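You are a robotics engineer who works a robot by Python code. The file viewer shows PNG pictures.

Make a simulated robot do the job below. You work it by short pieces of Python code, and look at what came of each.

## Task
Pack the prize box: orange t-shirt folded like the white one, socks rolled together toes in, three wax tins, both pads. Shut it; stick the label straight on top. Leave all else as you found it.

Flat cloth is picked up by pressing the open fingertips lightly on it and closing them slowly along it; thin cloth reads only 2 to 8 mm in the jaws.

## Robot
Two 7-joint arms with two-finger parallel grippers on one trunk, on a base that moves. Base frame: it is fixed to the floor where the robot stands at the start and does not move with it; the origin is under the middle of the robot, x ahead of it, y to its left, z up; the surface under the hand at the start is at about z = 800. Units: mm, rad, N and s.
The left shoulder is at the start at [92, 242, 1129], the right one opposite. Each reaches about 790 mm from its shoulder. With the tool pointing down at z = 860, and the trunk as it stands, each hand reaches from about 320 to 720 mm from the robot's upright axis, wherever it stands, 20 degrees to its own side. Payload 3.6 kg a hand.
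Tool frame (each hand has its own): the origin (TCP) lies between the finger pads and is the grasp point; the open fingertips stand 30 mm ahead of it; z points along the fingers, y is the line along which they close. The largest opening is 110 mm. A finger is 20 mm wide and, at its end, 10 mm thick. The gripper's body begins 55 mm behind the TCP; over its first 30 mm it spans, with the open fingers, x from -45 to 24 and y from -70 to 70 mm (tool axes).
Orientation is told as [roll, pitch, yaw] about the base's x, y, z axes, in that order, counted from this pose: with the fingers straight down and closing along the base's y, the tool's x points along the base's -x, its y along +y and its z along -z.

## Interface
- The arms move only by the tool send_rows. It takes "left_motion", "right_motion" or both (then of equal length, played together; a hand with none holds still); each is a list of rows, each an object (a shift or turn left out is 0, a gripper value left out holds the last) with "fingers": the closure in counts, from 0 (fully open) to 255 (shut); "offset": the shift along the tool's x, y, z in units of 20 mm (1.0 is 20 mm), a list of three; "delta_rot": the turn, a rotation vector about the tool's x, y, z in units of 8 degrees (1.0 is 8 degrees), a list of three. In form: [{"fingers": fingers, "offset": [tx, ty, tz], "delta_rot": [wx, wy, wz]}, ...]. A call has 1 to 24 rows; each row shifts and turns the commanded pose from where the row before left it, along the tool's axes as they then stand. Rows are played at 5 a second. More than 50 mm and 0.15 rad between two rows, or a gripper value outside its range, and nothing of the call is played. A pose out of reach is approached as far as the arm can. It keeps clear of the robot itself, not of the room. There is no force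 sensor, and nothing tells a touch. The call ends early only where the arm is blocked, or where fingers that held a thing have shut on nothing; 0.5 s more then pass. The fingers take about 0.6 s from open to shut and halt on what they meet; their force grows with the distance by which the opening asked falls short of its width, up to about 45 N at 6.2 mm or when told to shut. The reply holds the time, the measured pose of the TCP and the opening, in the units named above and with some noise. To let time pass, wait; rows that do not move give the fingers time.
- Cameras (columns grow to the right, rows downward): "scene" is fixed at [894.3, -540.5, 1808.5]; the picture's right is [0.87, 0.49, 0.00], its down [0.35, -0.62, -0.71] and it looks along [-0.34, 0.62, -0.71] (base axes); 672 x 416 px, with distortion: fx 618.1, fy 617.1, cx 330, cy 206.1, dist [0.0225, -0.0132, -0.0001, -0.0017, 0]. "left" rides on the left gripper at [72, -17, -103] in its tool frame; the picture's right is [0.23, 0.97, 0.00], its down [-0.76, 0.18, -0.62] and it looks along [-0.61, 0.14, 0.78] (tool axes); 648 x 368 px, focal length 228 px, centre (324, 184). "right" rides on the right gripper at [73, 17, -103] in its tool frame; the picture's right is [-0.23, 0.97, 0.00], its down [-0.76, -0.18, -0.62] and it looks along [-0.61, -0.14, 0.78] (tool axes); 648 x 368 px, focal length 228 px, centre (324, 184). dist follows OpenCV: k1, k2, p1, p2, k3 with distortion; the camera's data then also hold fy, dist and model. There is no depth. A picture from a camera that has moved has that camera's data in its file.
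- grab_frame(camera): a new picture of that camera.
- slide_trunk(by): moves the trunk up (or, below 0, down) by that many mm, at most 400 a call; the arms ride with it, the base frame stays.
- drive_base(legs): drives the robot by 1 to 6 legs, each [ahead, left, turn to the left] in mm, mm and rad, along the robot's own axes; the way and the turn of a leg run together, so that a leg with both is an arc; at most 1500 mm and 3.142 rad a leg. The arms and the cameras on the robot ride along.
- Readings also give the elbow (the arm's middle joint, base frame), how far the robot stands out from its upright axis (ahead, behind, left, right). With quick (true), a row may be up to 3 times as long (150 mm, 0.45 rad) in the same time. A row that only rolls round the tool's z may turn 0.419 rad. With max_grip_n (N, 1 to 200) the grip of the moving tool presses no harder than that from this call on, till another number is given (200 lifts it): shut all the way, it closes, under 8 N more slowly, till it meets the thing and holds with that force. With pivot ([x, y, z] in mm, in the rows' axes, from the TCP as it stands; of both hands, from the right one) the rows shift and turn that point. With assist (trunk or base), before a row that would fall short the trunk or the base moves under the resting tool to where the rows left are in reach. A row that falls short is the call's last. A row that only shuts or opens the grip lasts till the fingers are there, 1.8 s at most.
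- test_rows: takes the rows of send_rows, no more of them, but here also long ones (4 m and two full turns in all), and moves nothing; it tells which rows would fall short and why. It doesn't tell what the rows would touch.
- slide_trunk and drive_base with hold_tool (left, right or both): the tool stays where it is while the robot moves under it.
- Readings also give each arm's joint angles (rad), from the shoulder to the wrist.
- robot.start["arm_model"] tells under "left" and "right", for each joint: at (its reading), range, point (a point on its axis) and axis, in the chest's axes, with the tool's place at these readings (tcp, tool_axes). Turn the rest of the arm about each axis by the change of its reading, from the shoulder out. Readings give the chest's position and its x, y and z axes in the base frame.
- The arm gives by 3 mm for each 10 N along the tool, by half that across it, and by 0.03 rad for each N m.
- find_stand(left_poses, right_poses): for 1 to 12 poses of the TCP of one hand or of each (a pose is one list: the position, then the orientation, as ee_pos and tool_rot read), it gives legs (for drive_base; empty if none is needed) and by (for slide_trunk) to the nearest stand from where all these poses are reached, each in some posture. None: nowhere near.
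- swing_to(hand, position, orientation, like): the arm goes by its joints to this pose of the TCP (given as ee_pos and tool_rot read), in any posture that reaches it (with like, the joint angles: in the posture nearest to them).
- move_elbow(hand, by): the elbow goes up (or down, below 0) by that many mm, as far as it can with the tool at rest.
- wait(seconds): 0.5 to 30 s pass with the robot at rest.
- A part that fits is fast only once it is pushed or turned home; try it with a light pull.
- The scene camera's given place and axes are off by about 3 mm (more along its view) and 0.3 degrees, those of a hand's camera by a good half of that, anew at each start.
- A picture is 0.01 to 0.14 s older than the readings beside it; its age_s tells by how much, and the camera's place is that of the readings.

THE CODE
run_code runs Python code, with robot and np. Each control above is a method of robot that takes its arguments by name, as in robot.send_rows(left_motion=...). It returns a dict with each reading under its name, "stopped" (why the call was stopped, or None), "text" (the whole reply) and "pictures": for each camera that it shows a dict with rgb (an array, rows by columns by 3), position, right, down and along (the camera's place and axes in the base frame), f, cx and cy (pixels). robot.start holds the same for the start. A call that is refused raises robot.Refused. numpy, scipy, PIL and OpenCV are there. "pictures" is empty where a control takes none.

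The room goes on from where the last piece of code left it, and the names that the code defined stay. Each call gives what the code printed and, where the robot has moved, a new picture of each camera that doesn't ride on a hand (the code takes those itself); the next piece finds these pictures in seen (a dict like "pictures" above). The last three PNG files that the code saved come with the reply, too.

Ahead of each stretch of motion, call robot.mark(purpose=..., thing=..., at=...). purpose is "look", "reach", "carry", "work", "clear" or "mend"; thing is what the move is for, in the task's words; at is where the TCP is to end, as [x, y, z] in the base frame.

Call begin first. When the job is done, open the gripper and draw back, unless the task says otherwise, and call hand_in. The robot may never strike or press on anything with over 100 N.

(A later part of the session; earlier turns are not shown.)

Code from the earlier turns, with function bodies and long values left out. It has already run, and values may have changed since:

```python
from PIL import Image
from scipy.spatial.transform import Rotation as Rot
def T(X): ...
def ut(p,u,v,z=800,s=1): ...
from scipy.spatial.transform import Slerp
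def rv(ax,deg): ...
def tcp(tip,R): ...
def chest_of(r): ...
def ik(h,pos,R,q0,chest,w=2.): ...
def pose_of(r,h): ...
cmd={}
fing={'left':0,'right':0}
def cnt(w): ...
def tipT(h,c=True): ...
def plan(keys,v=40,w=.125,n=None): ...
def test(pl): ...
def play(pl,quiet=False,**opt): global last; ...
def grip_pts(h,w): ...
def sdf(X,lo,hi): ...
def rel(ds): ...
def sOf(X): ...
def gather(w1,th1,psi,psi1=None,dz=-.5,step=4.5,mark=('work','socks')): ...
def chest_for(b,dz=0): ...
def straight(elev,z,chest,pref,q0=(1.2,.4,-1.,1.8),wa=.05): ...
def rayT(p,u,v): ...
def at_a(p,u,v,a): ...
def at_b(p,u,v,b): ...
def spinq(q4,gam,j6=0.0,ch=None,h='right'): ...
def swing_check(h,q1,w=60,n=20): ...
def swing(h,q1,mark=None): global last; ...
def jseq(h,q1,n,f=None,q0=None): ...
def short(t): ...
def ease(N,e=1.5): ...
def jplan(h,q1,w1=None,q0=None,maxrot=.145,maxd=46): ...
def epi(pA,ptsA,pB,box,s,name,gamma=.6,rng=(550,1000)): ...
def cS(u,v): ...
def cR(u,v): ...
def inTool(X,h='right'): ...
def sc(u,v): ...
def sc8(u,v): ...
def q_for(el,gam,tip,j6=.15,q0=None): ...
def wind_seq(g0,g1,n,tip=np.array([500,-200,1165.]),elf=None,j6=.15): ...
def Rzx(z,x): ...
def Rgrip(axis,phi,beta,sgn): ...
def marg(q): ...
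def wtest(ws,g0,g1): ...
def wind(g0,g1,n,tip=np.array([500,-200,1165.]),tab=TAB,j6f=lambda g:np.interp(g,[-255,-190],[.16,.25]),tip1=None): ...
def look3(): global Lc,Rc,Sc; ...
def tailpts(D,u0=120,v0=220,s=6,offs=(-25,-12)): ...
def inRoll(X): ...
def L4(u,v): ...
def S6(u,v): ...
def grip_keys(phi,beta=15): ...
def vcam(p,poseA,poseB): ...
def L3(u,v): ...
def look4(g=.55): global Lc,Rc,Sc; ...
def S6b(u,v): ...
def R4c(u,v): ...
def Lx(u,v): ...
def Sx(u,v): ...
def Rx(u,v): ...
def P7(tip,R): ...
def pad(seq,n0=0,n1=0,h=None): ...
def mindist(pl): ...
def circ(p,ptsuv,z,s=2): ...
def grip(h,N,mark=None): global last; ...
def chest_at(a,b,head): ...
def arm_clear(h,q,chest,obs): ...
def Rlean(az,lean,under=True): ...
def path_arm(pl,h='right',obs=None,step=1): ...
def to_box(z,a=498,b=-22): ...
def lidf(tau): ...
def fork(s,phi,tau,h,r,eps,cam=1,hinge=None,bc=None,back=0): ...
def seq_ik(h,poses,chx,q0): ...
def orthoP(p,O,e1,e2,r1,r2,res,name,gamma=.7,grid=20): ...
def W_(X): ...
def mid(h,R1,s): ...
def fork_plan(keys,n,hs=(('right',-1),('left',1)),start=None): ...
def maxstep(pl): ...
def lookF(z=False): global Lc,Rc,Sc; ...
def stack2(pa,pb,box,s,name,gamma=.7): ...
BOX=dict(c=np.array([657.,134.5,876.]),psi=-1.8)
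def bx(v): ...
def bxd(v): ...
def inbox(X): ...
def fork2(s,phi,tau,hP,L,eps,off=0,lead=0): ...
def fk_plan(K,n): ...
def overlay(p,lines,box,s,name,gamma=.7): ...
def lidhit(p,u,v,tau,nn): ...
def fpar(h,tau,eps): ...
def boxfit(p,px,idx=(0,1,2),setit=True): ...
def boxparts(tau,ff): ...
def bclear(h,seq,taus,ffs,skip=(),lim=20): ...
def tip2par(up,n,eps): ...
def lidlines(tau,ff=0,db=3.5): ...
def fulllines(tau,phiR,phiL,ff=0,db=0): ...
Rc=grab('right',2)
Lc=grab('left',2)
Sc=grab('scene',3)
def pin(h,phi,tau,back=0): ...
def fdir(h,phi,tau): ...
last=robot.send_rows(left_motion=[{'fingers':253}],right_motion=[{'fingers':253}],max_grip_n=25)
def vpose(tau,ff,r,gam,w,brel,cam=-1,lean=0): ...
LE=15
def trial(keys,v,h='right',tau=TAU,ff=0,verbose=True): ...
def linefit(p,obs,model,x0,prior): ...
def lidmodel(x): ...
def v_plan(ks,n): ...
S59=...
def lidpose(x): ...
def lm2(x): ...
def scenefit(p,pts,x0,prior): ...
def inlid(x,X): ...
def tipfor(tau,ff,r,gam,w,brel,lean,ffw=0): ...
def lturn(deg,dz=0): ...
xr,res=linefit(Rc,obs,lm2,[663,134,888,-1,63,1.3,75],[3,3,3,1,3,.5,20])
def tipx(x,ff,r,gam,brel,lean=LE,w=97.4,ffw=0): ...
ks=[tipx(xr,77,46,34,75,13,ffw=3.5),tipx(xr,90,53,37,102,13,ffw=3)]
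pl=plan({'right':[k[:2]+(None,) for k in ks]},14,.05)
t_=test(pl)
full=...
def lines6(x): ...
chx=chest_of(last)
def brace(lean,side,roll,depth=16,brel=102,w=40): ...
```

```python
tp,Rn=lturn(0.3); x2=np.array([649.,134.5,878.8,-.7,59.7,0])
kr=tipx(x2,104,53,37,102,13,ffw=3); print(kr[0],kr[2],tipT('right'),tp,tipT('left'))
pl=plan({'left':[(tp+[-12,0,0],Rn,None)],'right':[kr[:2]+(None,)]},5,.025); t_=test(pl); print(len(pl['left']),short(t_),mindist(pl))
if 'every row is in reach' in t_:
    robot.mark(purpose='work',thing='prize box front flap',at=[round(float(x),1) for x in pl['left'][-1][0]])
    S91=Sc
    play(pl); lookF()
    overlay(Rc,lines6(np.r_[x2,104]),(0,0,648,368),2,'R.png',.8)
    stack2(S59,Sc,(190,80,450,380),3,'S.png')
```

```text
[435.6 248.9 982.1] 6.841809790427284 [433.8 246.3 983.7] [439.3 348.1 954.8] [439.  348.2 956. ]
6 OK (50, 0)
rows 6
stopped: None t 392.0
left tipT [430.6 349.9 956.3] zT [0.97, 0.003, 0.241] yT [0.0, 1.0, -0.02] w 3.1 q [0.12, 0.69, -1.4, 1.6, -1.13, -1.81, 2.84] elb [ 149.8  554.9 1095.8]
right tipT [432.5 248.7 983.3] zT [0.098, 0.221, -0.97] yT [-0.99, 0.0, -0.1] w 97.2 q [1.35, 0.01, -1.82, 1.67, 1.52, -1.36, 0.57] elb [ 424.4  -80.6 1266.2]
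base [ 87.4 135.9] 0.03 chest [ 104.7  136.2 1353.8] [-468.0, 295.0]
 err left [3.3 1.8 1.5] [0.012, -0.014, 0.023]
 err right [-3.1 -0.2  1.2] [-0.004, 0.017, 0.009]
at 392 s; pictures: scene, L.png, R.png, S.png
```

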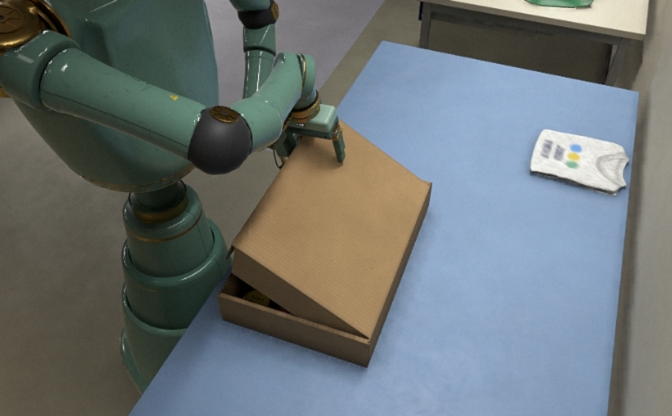

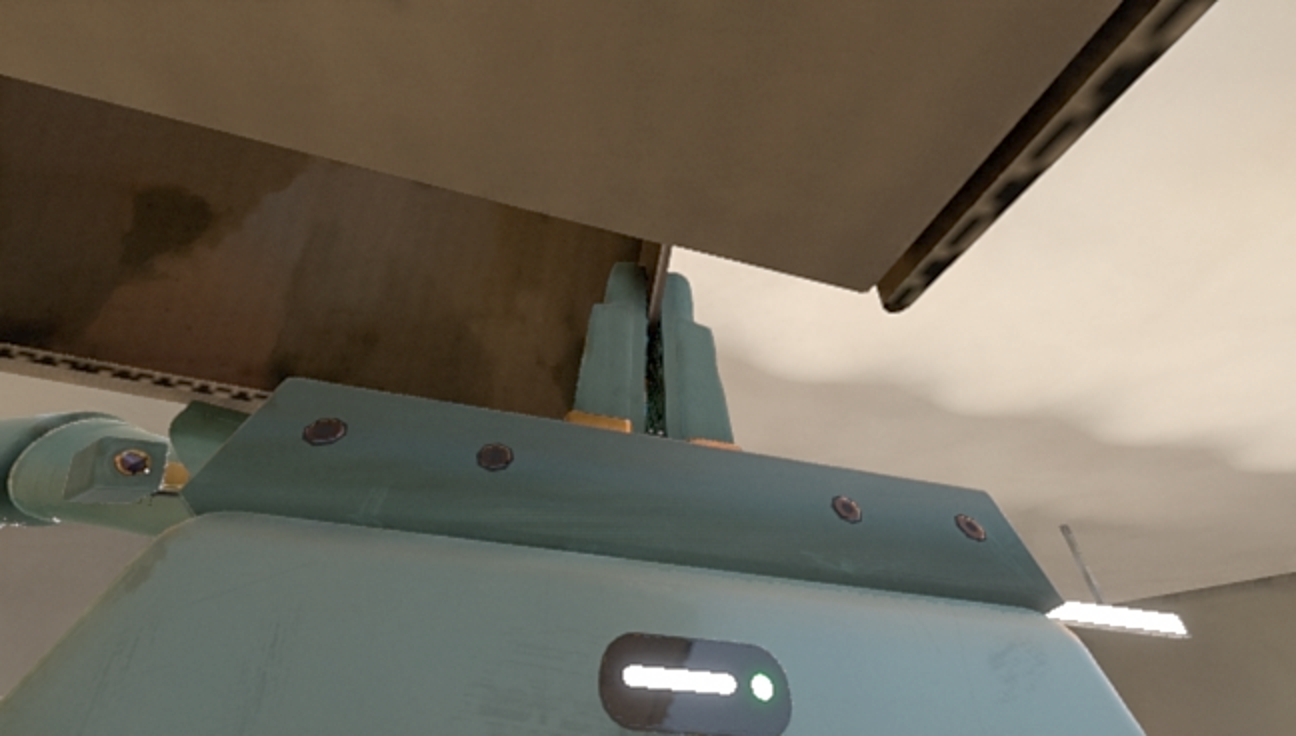

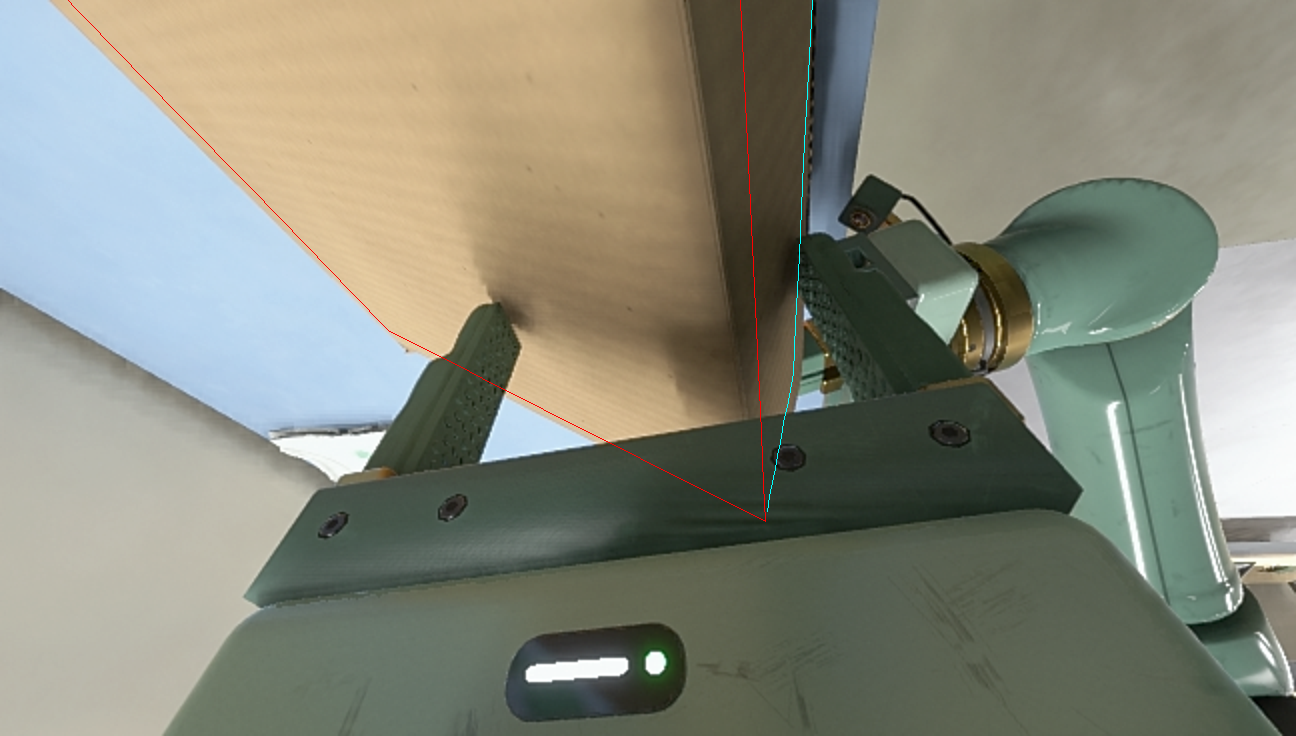

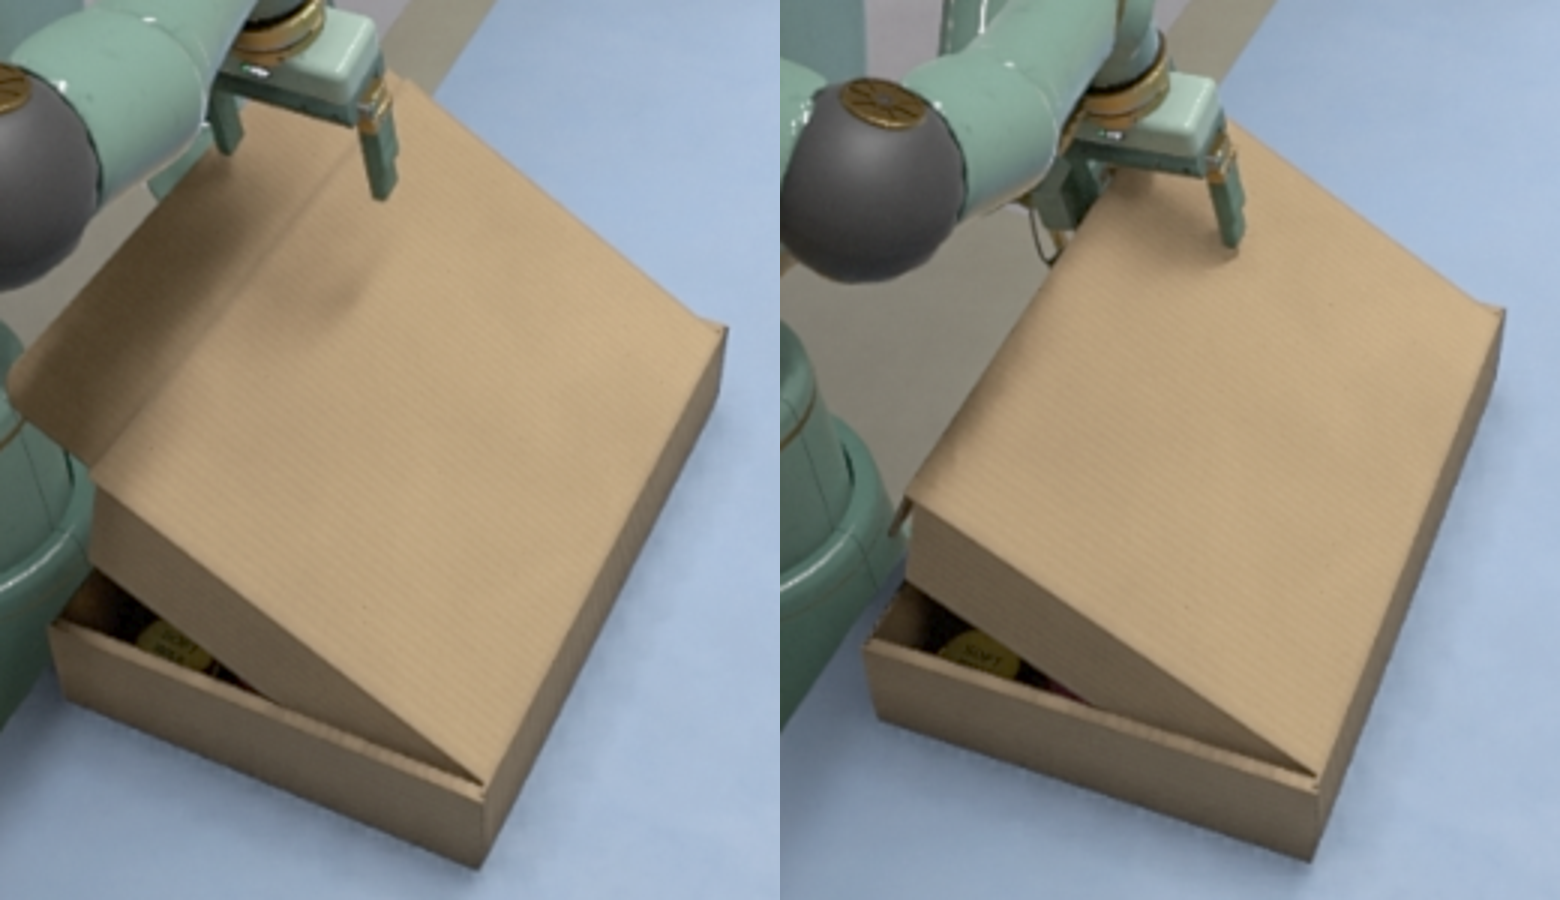

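```python
obs={'crease':[(689,0),(716,210),(745,415)],'edge':[(815,0),(808,200),(802,380)],'back':[(48,0),(200,147),(380,325)],'left':[(510,399),(595,441)]}
xr,res=linefit(Rc,obs,lm2,[656,134,880,0.5,60.5,0.5,98],[3,3,2,1,2,.5,20]); print(xr,res)
def fingers_in(x):
    p,R_=pose_of(last,'right'); w=last['right_width']
    for nm,yy in (('front inner',w/2),('rear inner',-w/2)):
        print(nm,[inlid(x,T(p+R_@np.array([xx,yy,30]))).round(1).tolist() for xx in(-10,10)])
fingers_in(xr)
def corners(p):
    im=Image.new('RGB',(1800,600))
    for i,bb in enumerate(((205,275,265,335),(345,325,405,385),(405,165,465,225))):
        u0,v0,u1,v1=bb; a=(255*(p['rgb'][v0:v1,u0:u1]/255.)**.7).astype(np.uint8); im.paste(Image.fromarray(a).resize((600,600),Image.BICUBIC),(600*i,0))
    im.save('b.png')
corners(Sc)
```

```text
[655.3 135.8 881.4   0.5  59.6   0.   99.5] [-0.5  0.5  0.2  0.1  0.  -0.3  0.6 -0.5 -0.4  0.4 -0.2 -0.1  0.3  0.3
  0.  -0.2 -0.5  0. ]
front inner [[283.2, 125.3, 51.2], [280.8, 105.8, 54.9]]
rear inner [[204.7, 124.1, -6.2], [202.3, 104.6, -2.5]]
at 392 s; pictures: b.png
```

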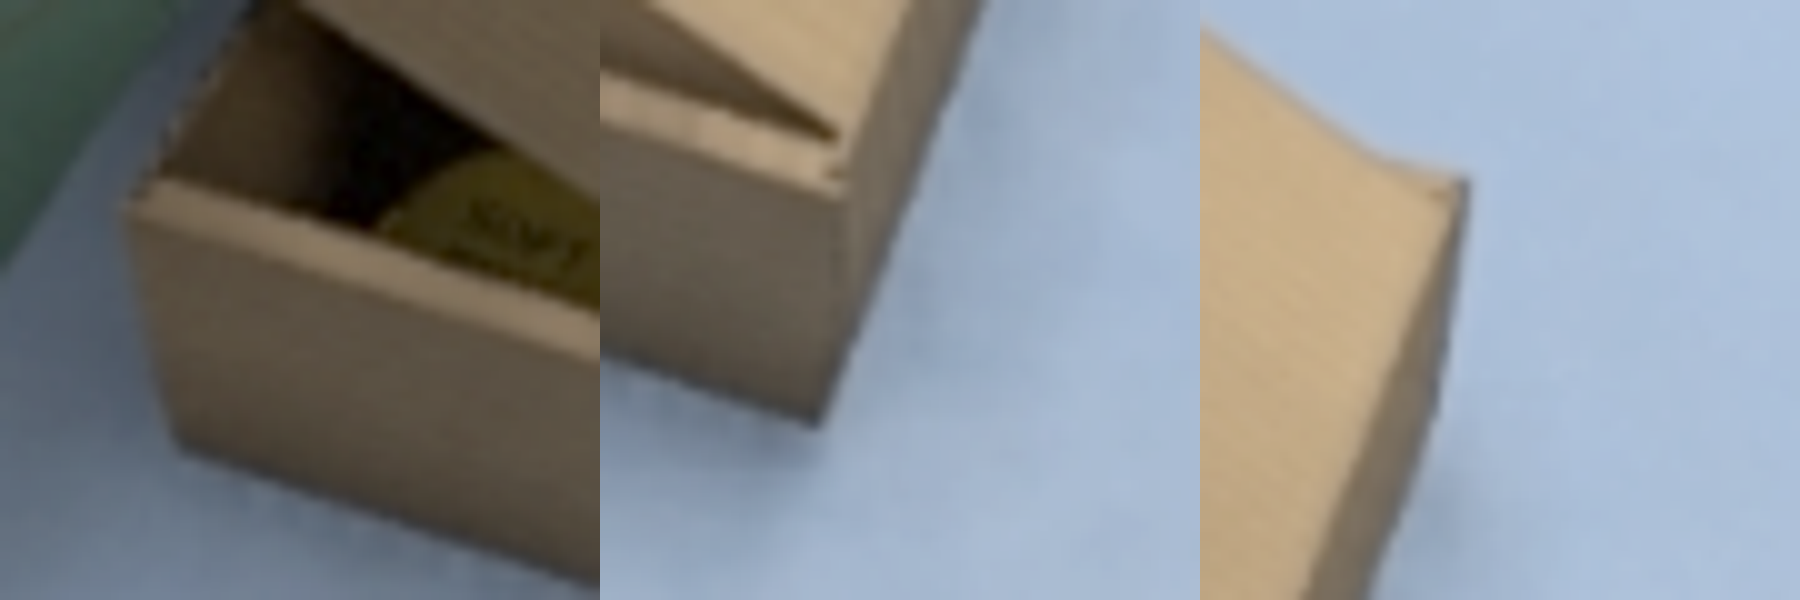

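```python
xq=xr.copy(); xq[0]-=1.5
kr=tipx(xq,84,55,37,105,11.5,ffw=1); print(kr[0],kr[2],tipT('right'))
BOX['c']=np.array([655.,137.,876.]); BOX['psi']=.5
h='left'; t0=tipT(h); R0_=cmd[h][1]; z0=T(R0_[:,2])
tb,Rb_=brace(15,4,180,w=60); sl=Slerp([0,1],Rot.from_matrix([R0_,Rb_])); print(tb)
keysL={h:[(t0-18*z0+[0,3,-2],R0_,28),(t0-55*z0+[0,14,0],sl(.03).as_matrix(),28),(bx([-235,305,100]),sl(.2).as_matrix(),35),(bx([-110,300,110]),sl(.65).as_matrix(),50),(bx([25,200,60]),sl(.97).as_matrix(),60),(tb+[22,8,22],Rb_,60)]}
plL=trial(keysL,[18,35,45,45,45,35],'left',60,84)
print(mindist({'left':plL['left'][3:],'right':[(tcp(*kr[:2]),kr[1],cnt(97))]*(len(plL['left'])-3)}))
```

```text
[418.8 248.4 991.9] 3.081055998102822 [435.6 248.9 982.1]
[671.4 239.1 860. ]
23 OK
 bclear left {'fing-back': (26, 22), 'fing-lw': (39, 19), 'fing-lid': (28, 22), 'fing-ff': (11, 2), 'fing-lf': (-2, 0), 'body-front': (37, 0), 'body-lw': (37, 0), 'body-lid': (29, 10), 'body-ff': (27, 0), 'body-lf': (28, 10), 'body-table': (23, 2)}
(0, np.float64(0.12), np.int64(7))
[[0.09, 0.7, -1.38, 1.6, -1.16, -1.78, 2.85], [-0.04, 0.73, -1.34, 1.62, -1.22, -1.81, 2.89], [-0.05, 0.98, -1.28, 1.87, -1.12, -1.62, 2.79], [0.02, 1.15, -1.22, 2.08, -0.89, -1.36, 2.59], [0.15, 1.22, -1.18, 2.18, -0.56, -1.17, 2.32], [0.35, 1.23, -1.17, 2.21, -0.1, -1.05, 1.99], [0.6, 1.18, -1.19, 2.12, 0.44, -1.03, 1.65], [0.86, 0.94, -1.22, 1.82, 0.98, -1.18, 1.34], [1.01, 0.6, -1.24, 1.34, 1.29, -1.32, 1.13], [1.04, 0.41, -1.25, 1.08, 1.31, -1.31, 1.06], [1.04, 0.23, -1.26, 0.85, 1.29, -1.25, 1.01], [1.05, 0.11, -1.27, 0.67, 1.27, -1.19, 0.94]]
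[[-231.0, 214.0, 76.0], [-274.0, 224.0, 67.0], [-256.0, 283.0, 88.0], [-218.0, 305.0, 103.0], [-185.0, 304.0, 107.0], [-150.0, 302.0, 109.0], [-109.0, 300.0, 110.0], [-48.0, 272.0, 97.0], [12.0, 221.0, 71.0], [30.0, 178.0, 47.0], [37.0, 135.0, 22.0], [39.0, 110.0, 6.0]]
(83, 17)
at 392 s; pictures: scene
```

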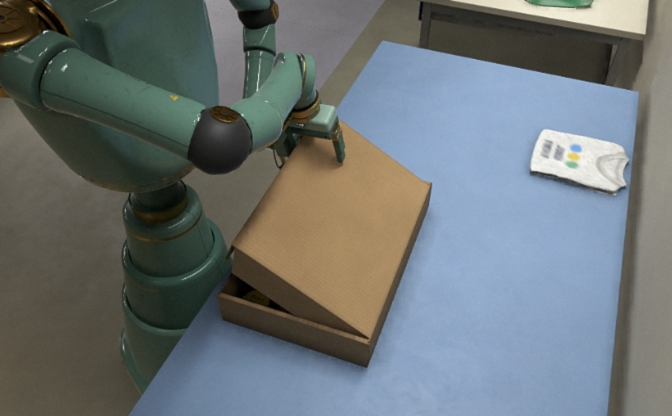

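```python
pr=plan({'right':[kr[:2]+(None,)]},9,.05)['right']; print(len(pr))
nr=len(pr)
pl={'right':pr+[pr[-1]]*4,'left':[cmd['left']+(253,)]*nr+plL['left'][:4]}
t_=test(pl); print(short(t_))
if 'every row is in reach' in t_:
    robot.mark(purpose='clear',thing='prize box side flap',at=[round(float(x),1) for x in pl['left'][-1][0]])
    S99=Sc
    play(pl); lookF()
    overlay(Rc,lines6(np.r_[xr[:6],84]),(0,0,648,368),2,'R.png',.8)
    stack2(S99,Sc,(190,80,450,380),3,'S.png')
```

```text
5
OK
rows 9
stopped: None t 394.8
left tipT [377.3 378.9 947.3] zT [0.99, -0.021, 0.138] yT [0.03, 1.0, -0.04] w 30.9 q [0.02, 0.82, -1.43, 1.7, -1.11, -1.83, 2.89] elb [ 122.3  586.6 1121. ]
right tipT [418.4 248.3 993.4] zT [0.101, 0.203, -0.974] yT [-0.99, -0.01, -0.11] w 96.6 q [1.38, -0.0, -1.82, 1.72, 1.54, -1.4, 0.63] elb [ 426.   -76.4 1275.1]
base [ 87.4 135.9] 0.03 chest [ 104.   136.4 1355.3] [-468.0, 295.0]
 err left [-0.9 -0.   0.3] [-0.001, 0.0, -0.002]
 err right [-0.4 -0.1  1.5] [0.002, 0.009, 0.002]
at 395 s; pictures: scene, L.png, R.png, S.png
```

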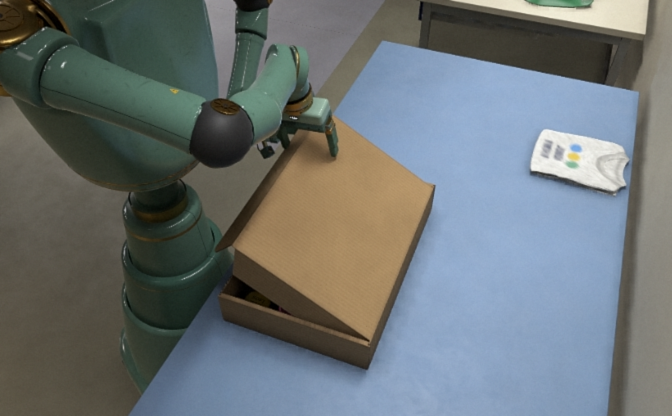

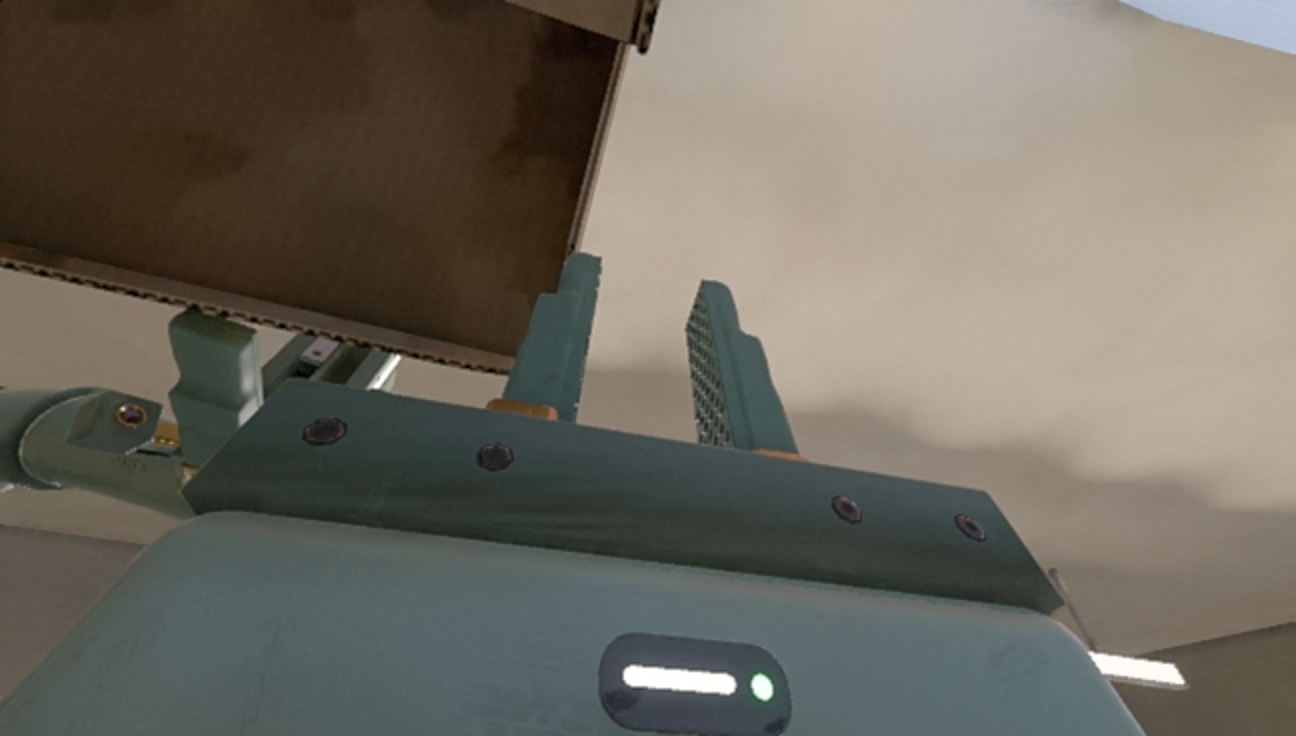

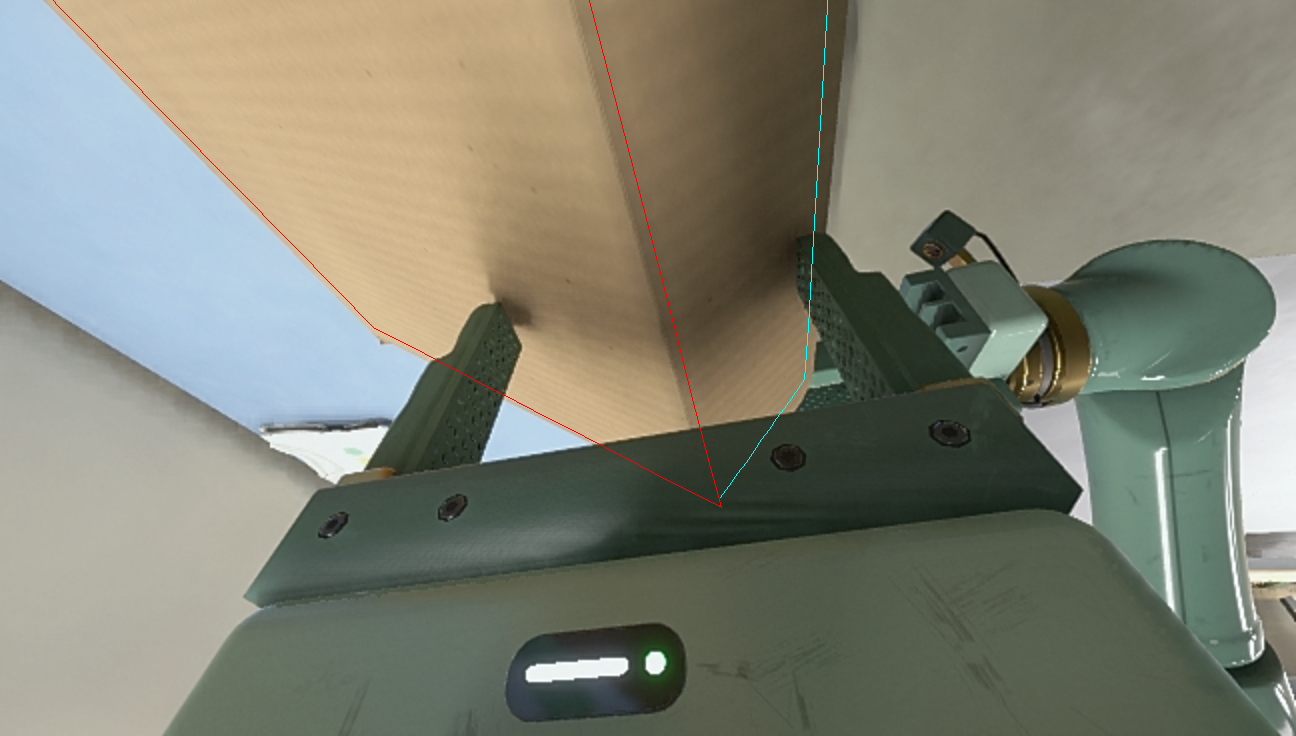

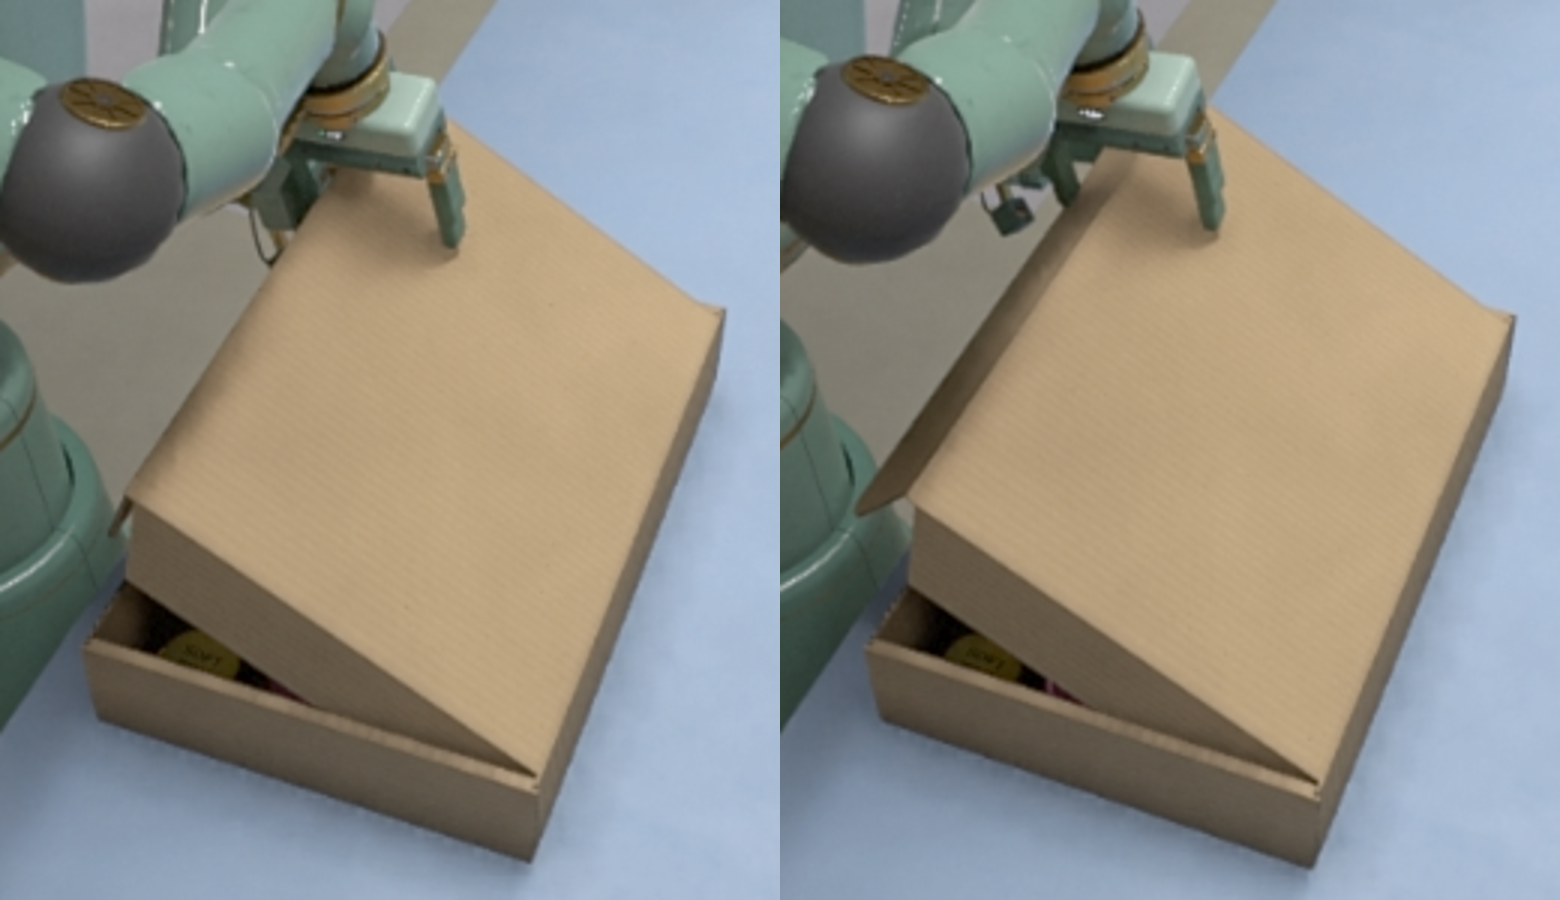

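```python
obs={'crease':[(577,0),(634,210),(692,425)],'edge':[(846,0),(829,200),(813,360)],'back':[(44,0),(200,157),(365,322)],'left':[(505,402),(585,442)]}
xr,res=linefit(Rc,obs,lm2,[660,135,879,-.3,59.5,0,74],[3,3,1,1,2,.2,20]); print(xr,res); fingers_in(xr)
corners(Sc)
BOX['c']=np.array([xr[0]-1,136.,876.]); BOX['psi']=float(xr[3])
tb,Rb_=brace(15,4,180,depth=18,brel=108,w=60); print(tb)
h='left'
keysL={h:[(bx([-235,305,100]),sl(.2).as_matrix(),35),(bx([-110,300,110]),sl(.65).as_matrix(),50),(bx([20,200,62]),sl(.97).as_matrix(),60),(tb+[14,4,26],Rb_,60)]}
plL=trial(keysL,[45,45,45,35],'left',60,74,False)
print(mindist({'left':plL['left'],'right':[cmd['right']+(cnt(97),)]*len(plL['left'])}))
```

```text
[659.8 141.4 881.6   0.2  60.5   0.   76.5] [-0.1 -0.1 -0.   0.2 -0.4  0.2  0.6  0.1 -0.8  0.5  0.2 -0.   1.1  1.3
  0.2  0.2  0.   0.1]
front inner [[305.3, 117.0, 48.2], [302.8, 97.4, 51.4]]
rear inner [[226.8, 117.8, -8.1], [224.3, 98.2, -4.9]]
[675.8 244.  858. ]
19 OK
 bclear left {'fing-back': (19, 18), 'fing-lw': (38, 15), 'fing-lid': (21, 18), 'fing-ff': (33, 0), 'fing-lf': (29, 0), 'body-lid': (29, 7), 'body-ff': (36, 6), 'body-lf': (28, 7)}
(80, 16)
at 395 s; pictures: scene, b.png
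```

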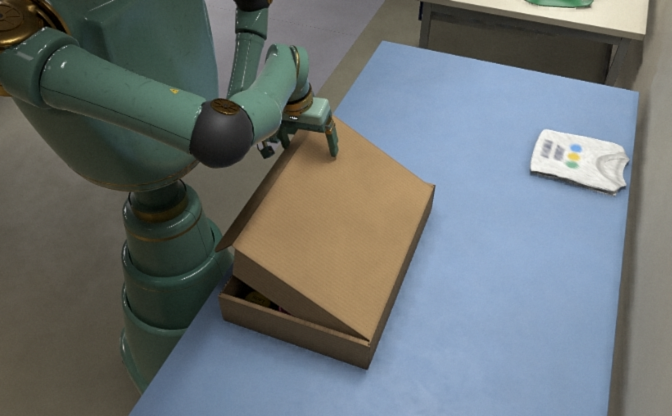

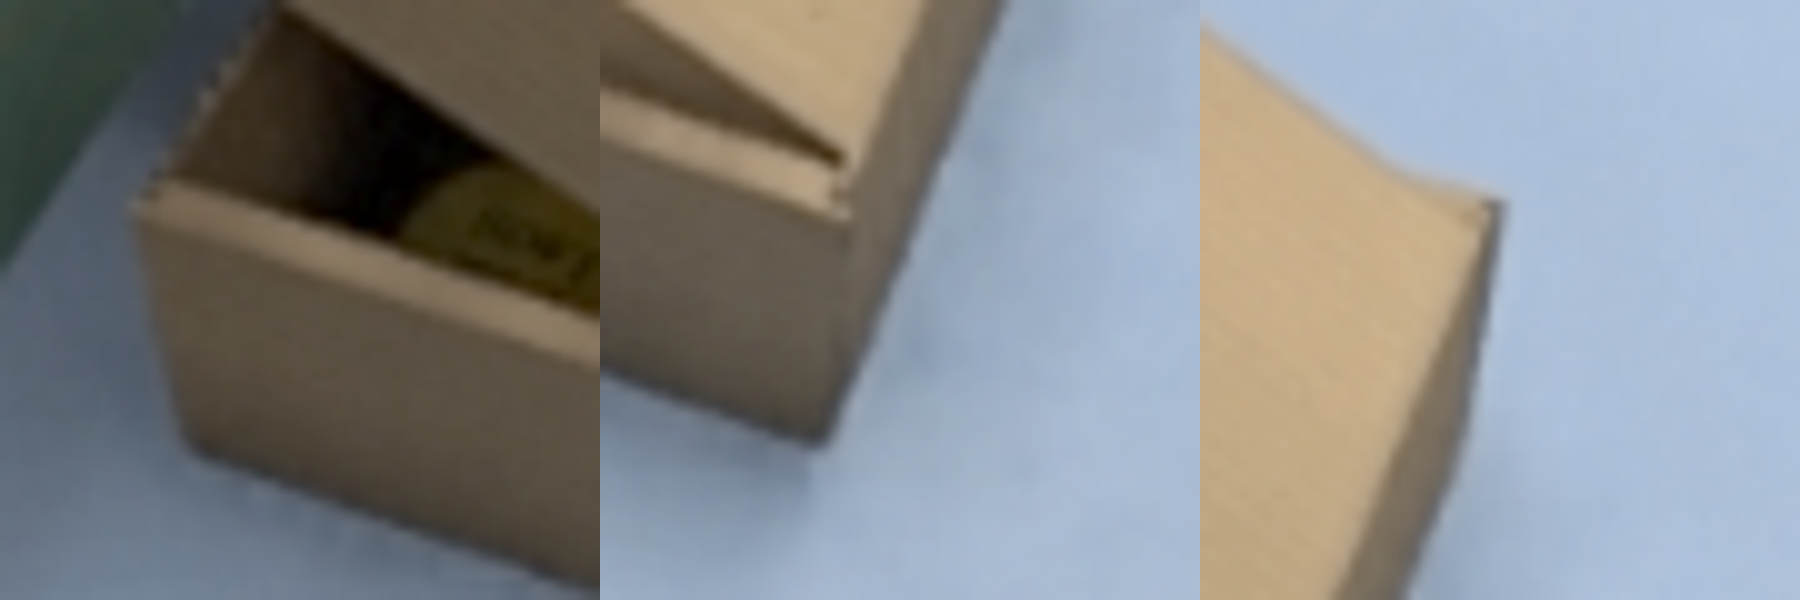

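```python
boxfit(Sc,[(205+19.3,275+45),(345+22.3,325+44.8),(405+30.6,165+20.3)],setit=False)
robot.mark(purpose='reach',thing='prize box back wall',at=[round(float(x),1) for x in plL['left'][-1][0]])
play(plL); lookF()
overlay(Lc,fulllines(60,88,88,75),(0,0,648,368),2,'L.png',.8)
```

```text
scene hinge [659.1 143.8] psi 0.56 res [[-0.4, 0.2], [0.5, -0.3], [-0.1, 0.1]]
rows 19
stopped: None t 399.5
left tipT [689.  247.9 883.4] zT [0.26, -0.068, -0.963] yT [-0.0, 1.0, -0.07] w 58.8 q [1.08, 0.15, -1.41, 0.74, 1.35, -1.16, 0.99] elb [ 396.3  395.1 1200. ]
right tipT [418.6 248.2 993.4] zT [0.101, 0.203, -0.974] yT [-0.99, -0.01, -0.11] w 96.6 q [1.38, -0.0, -1.82, 1.72, 1.55, -1.4, 0.63] elb [ 426.   -76.4 1275.1]
base [ 87.4 135.9] 0.03 chest [ 104.3  136.3 1354.5] [-468.0, 295.0]
 err left [-0.8 -0.1 -0.6] [0.002, -0.001, -0.001]
 err right [-0.2 -0.2  1.5] [0.002, 0.009, 0.002]
at 400 s; pictures: scene, R.png, L.png
```

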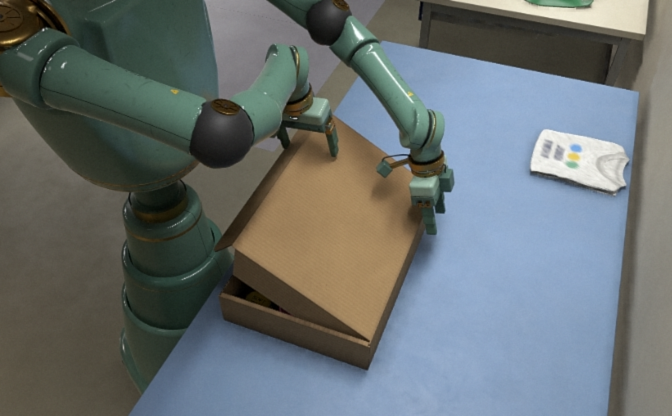

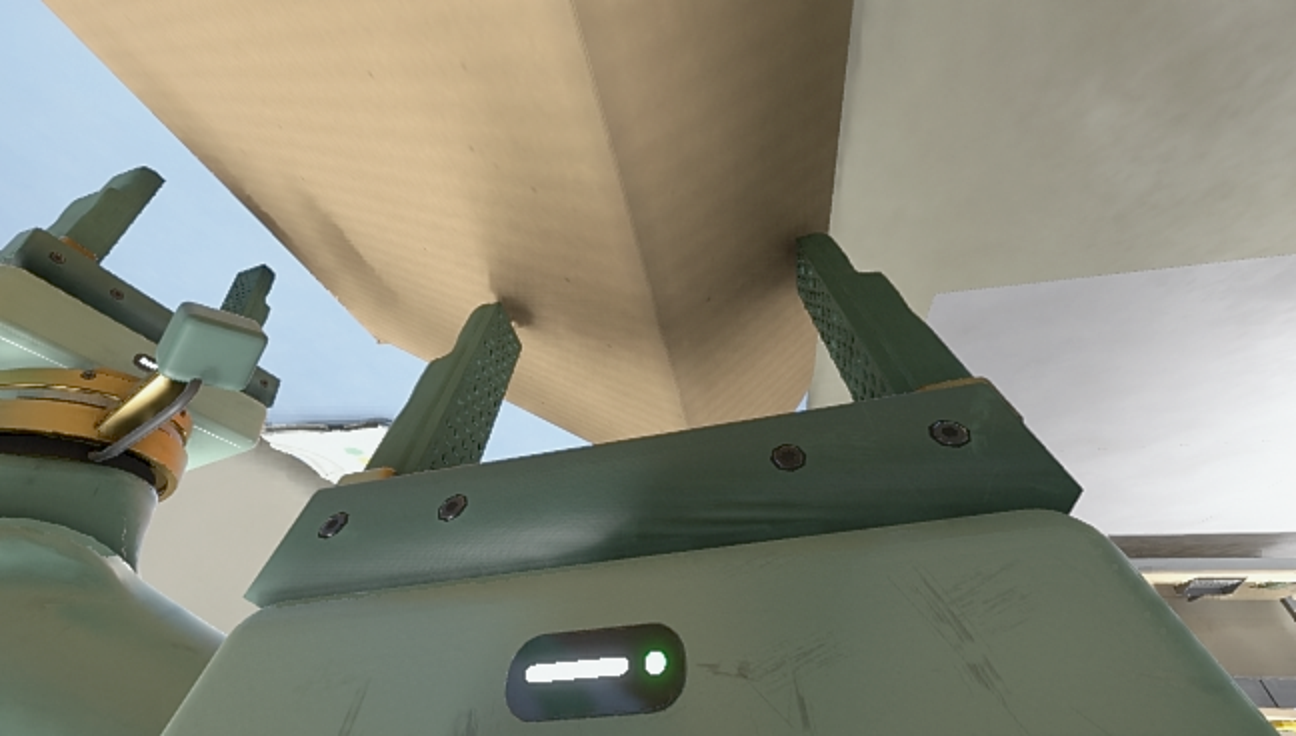

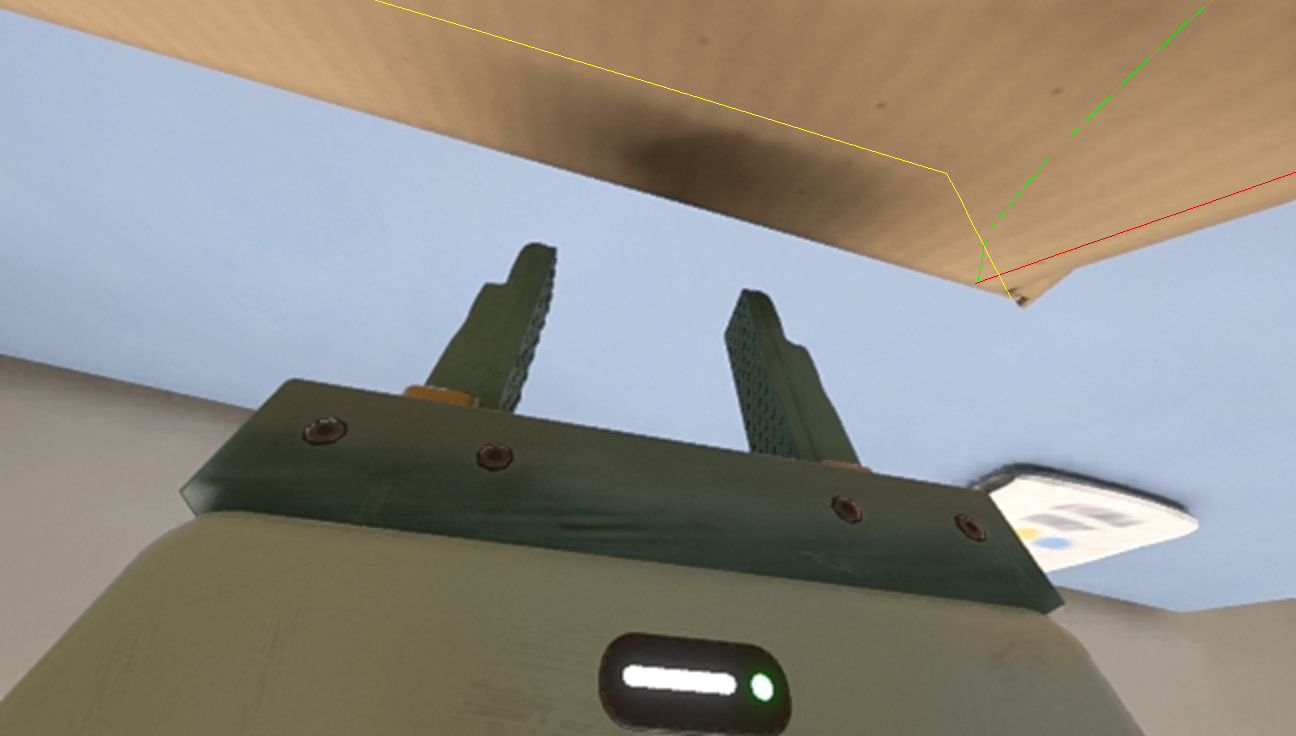

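```python
E=np.array([ut(Lc,u/2-.5,v/2-.5,876) for u,v in ((0,10),(640,190),(1005,295))]); print(E.round(1))
cf=np.polyfit(E[:,1],E[:,0],1); print(cf,np.polyval(cf,143))
BOX['c']=np.array([np.polyval(cf,143)-2.2,143,876.]); BOX['psi']=float(-np.degrees(np.arctan(cf[0])))
print(BOX)
tb,Rb_=brace(15,3,180,depth=18,brel=99,w=60); print(tb,tipT('left'))
xb=np.array([660.3,141.4,881.0,0.3,60.4,0])
kr=[tipx(xb,ff,52.5,g,99,11,ffw=fw) for ff,g,fw in ((90,36.5,2.5),(104,35,4))]
for k in kr: print(k[0].round(1),round(k[2],1))
print(tipT('right'))
pL_=plan({'left':[(tb+[3,0,4],Rb_,60),(tb+[-1,0,0],Rb_,60)]},[16,6])['left']
pR_=plan({'right':[k[:2]+(None,) for k in kr]},10,.05)['right']
pl={'left':pL_+[pL_[-1]]*(len(pR_)-1),'right':[cmd['right']+(fing['right'],)]*(len(pL_)-1)+pR_}
t_=test(pl); print(len(pL_),len(pR_),short(t_)); bclear('left',pL_,60.4,76,lim=30)
```

```text
[[658.9  74.1 876. ]
 [658.7 237.2 876. ]
 [659.3 354.1 876. ]]
[  0.  658.7] 658.8943591644066
{'c': array([656.7, 143. , 876. ]), 'psi': -0.062468131485717206}
[674.1 242.  858. ] [689.8 248.  884. ]
[431.8 249.  986.6] 5.2
[445.2 249.1 980.1] 5.0
[418.8 248.4 991.9]
4 5 OK
 bclear left {'fing-back': (-1, 3), 'fing-lid': (0, 3), 'body-lid': (13, 3)}
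at 400 s; pictures: scene
```

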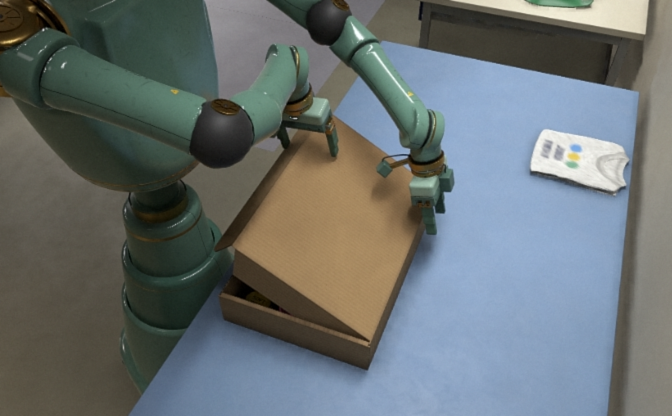

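```python
robot.mark(purpose='work',thing='prize box front flap',at=[round(float(x),1) for x in pl['right'][-1][0]])
S76=Sc
play(pl); lookF()
overlay(Rc,lines6(np.r_[xb,104]),(0,0,648,368),2,'R.png',.8)
stack2(S76,Sc,(190,80,450,380),3,'S.png')
```

```text
rows 8
stopped: None t 401.6
left tipT [674.3 241.5 859. ] zT [0.268, -0.054, -0.962] yT [0.01, 1.0, -0.05] w 59.2 q [1.04, 0.14, -1.43, 0.74, 1.29, -1.11, 1.02] elb [ 389.6  390.9 1188. ]
right tipT [442.9 248.8 981.5] zT [0.077, 0.189, -0.979] yT [-1.0, -0.01, -0.08] w 97.2 q [1.35, -0.01, -1.81, 1.59, 1.59, -1.38, 0.5] elb [ 423.5  -73.3 1268. ]
base [ 87.4 135.9] 0.03 chest [ 104.   136.  1354.5] [-468.0, 295.0]
 err left [ 1.1 -0.5  1. ] [0.0, -0.01, -0.007]
 err right [-2.3 -0.3  1.5] [-0.002, 0.014, 0.004]
at 402 s; pictures: scene, L.png, R.png, S.png
```

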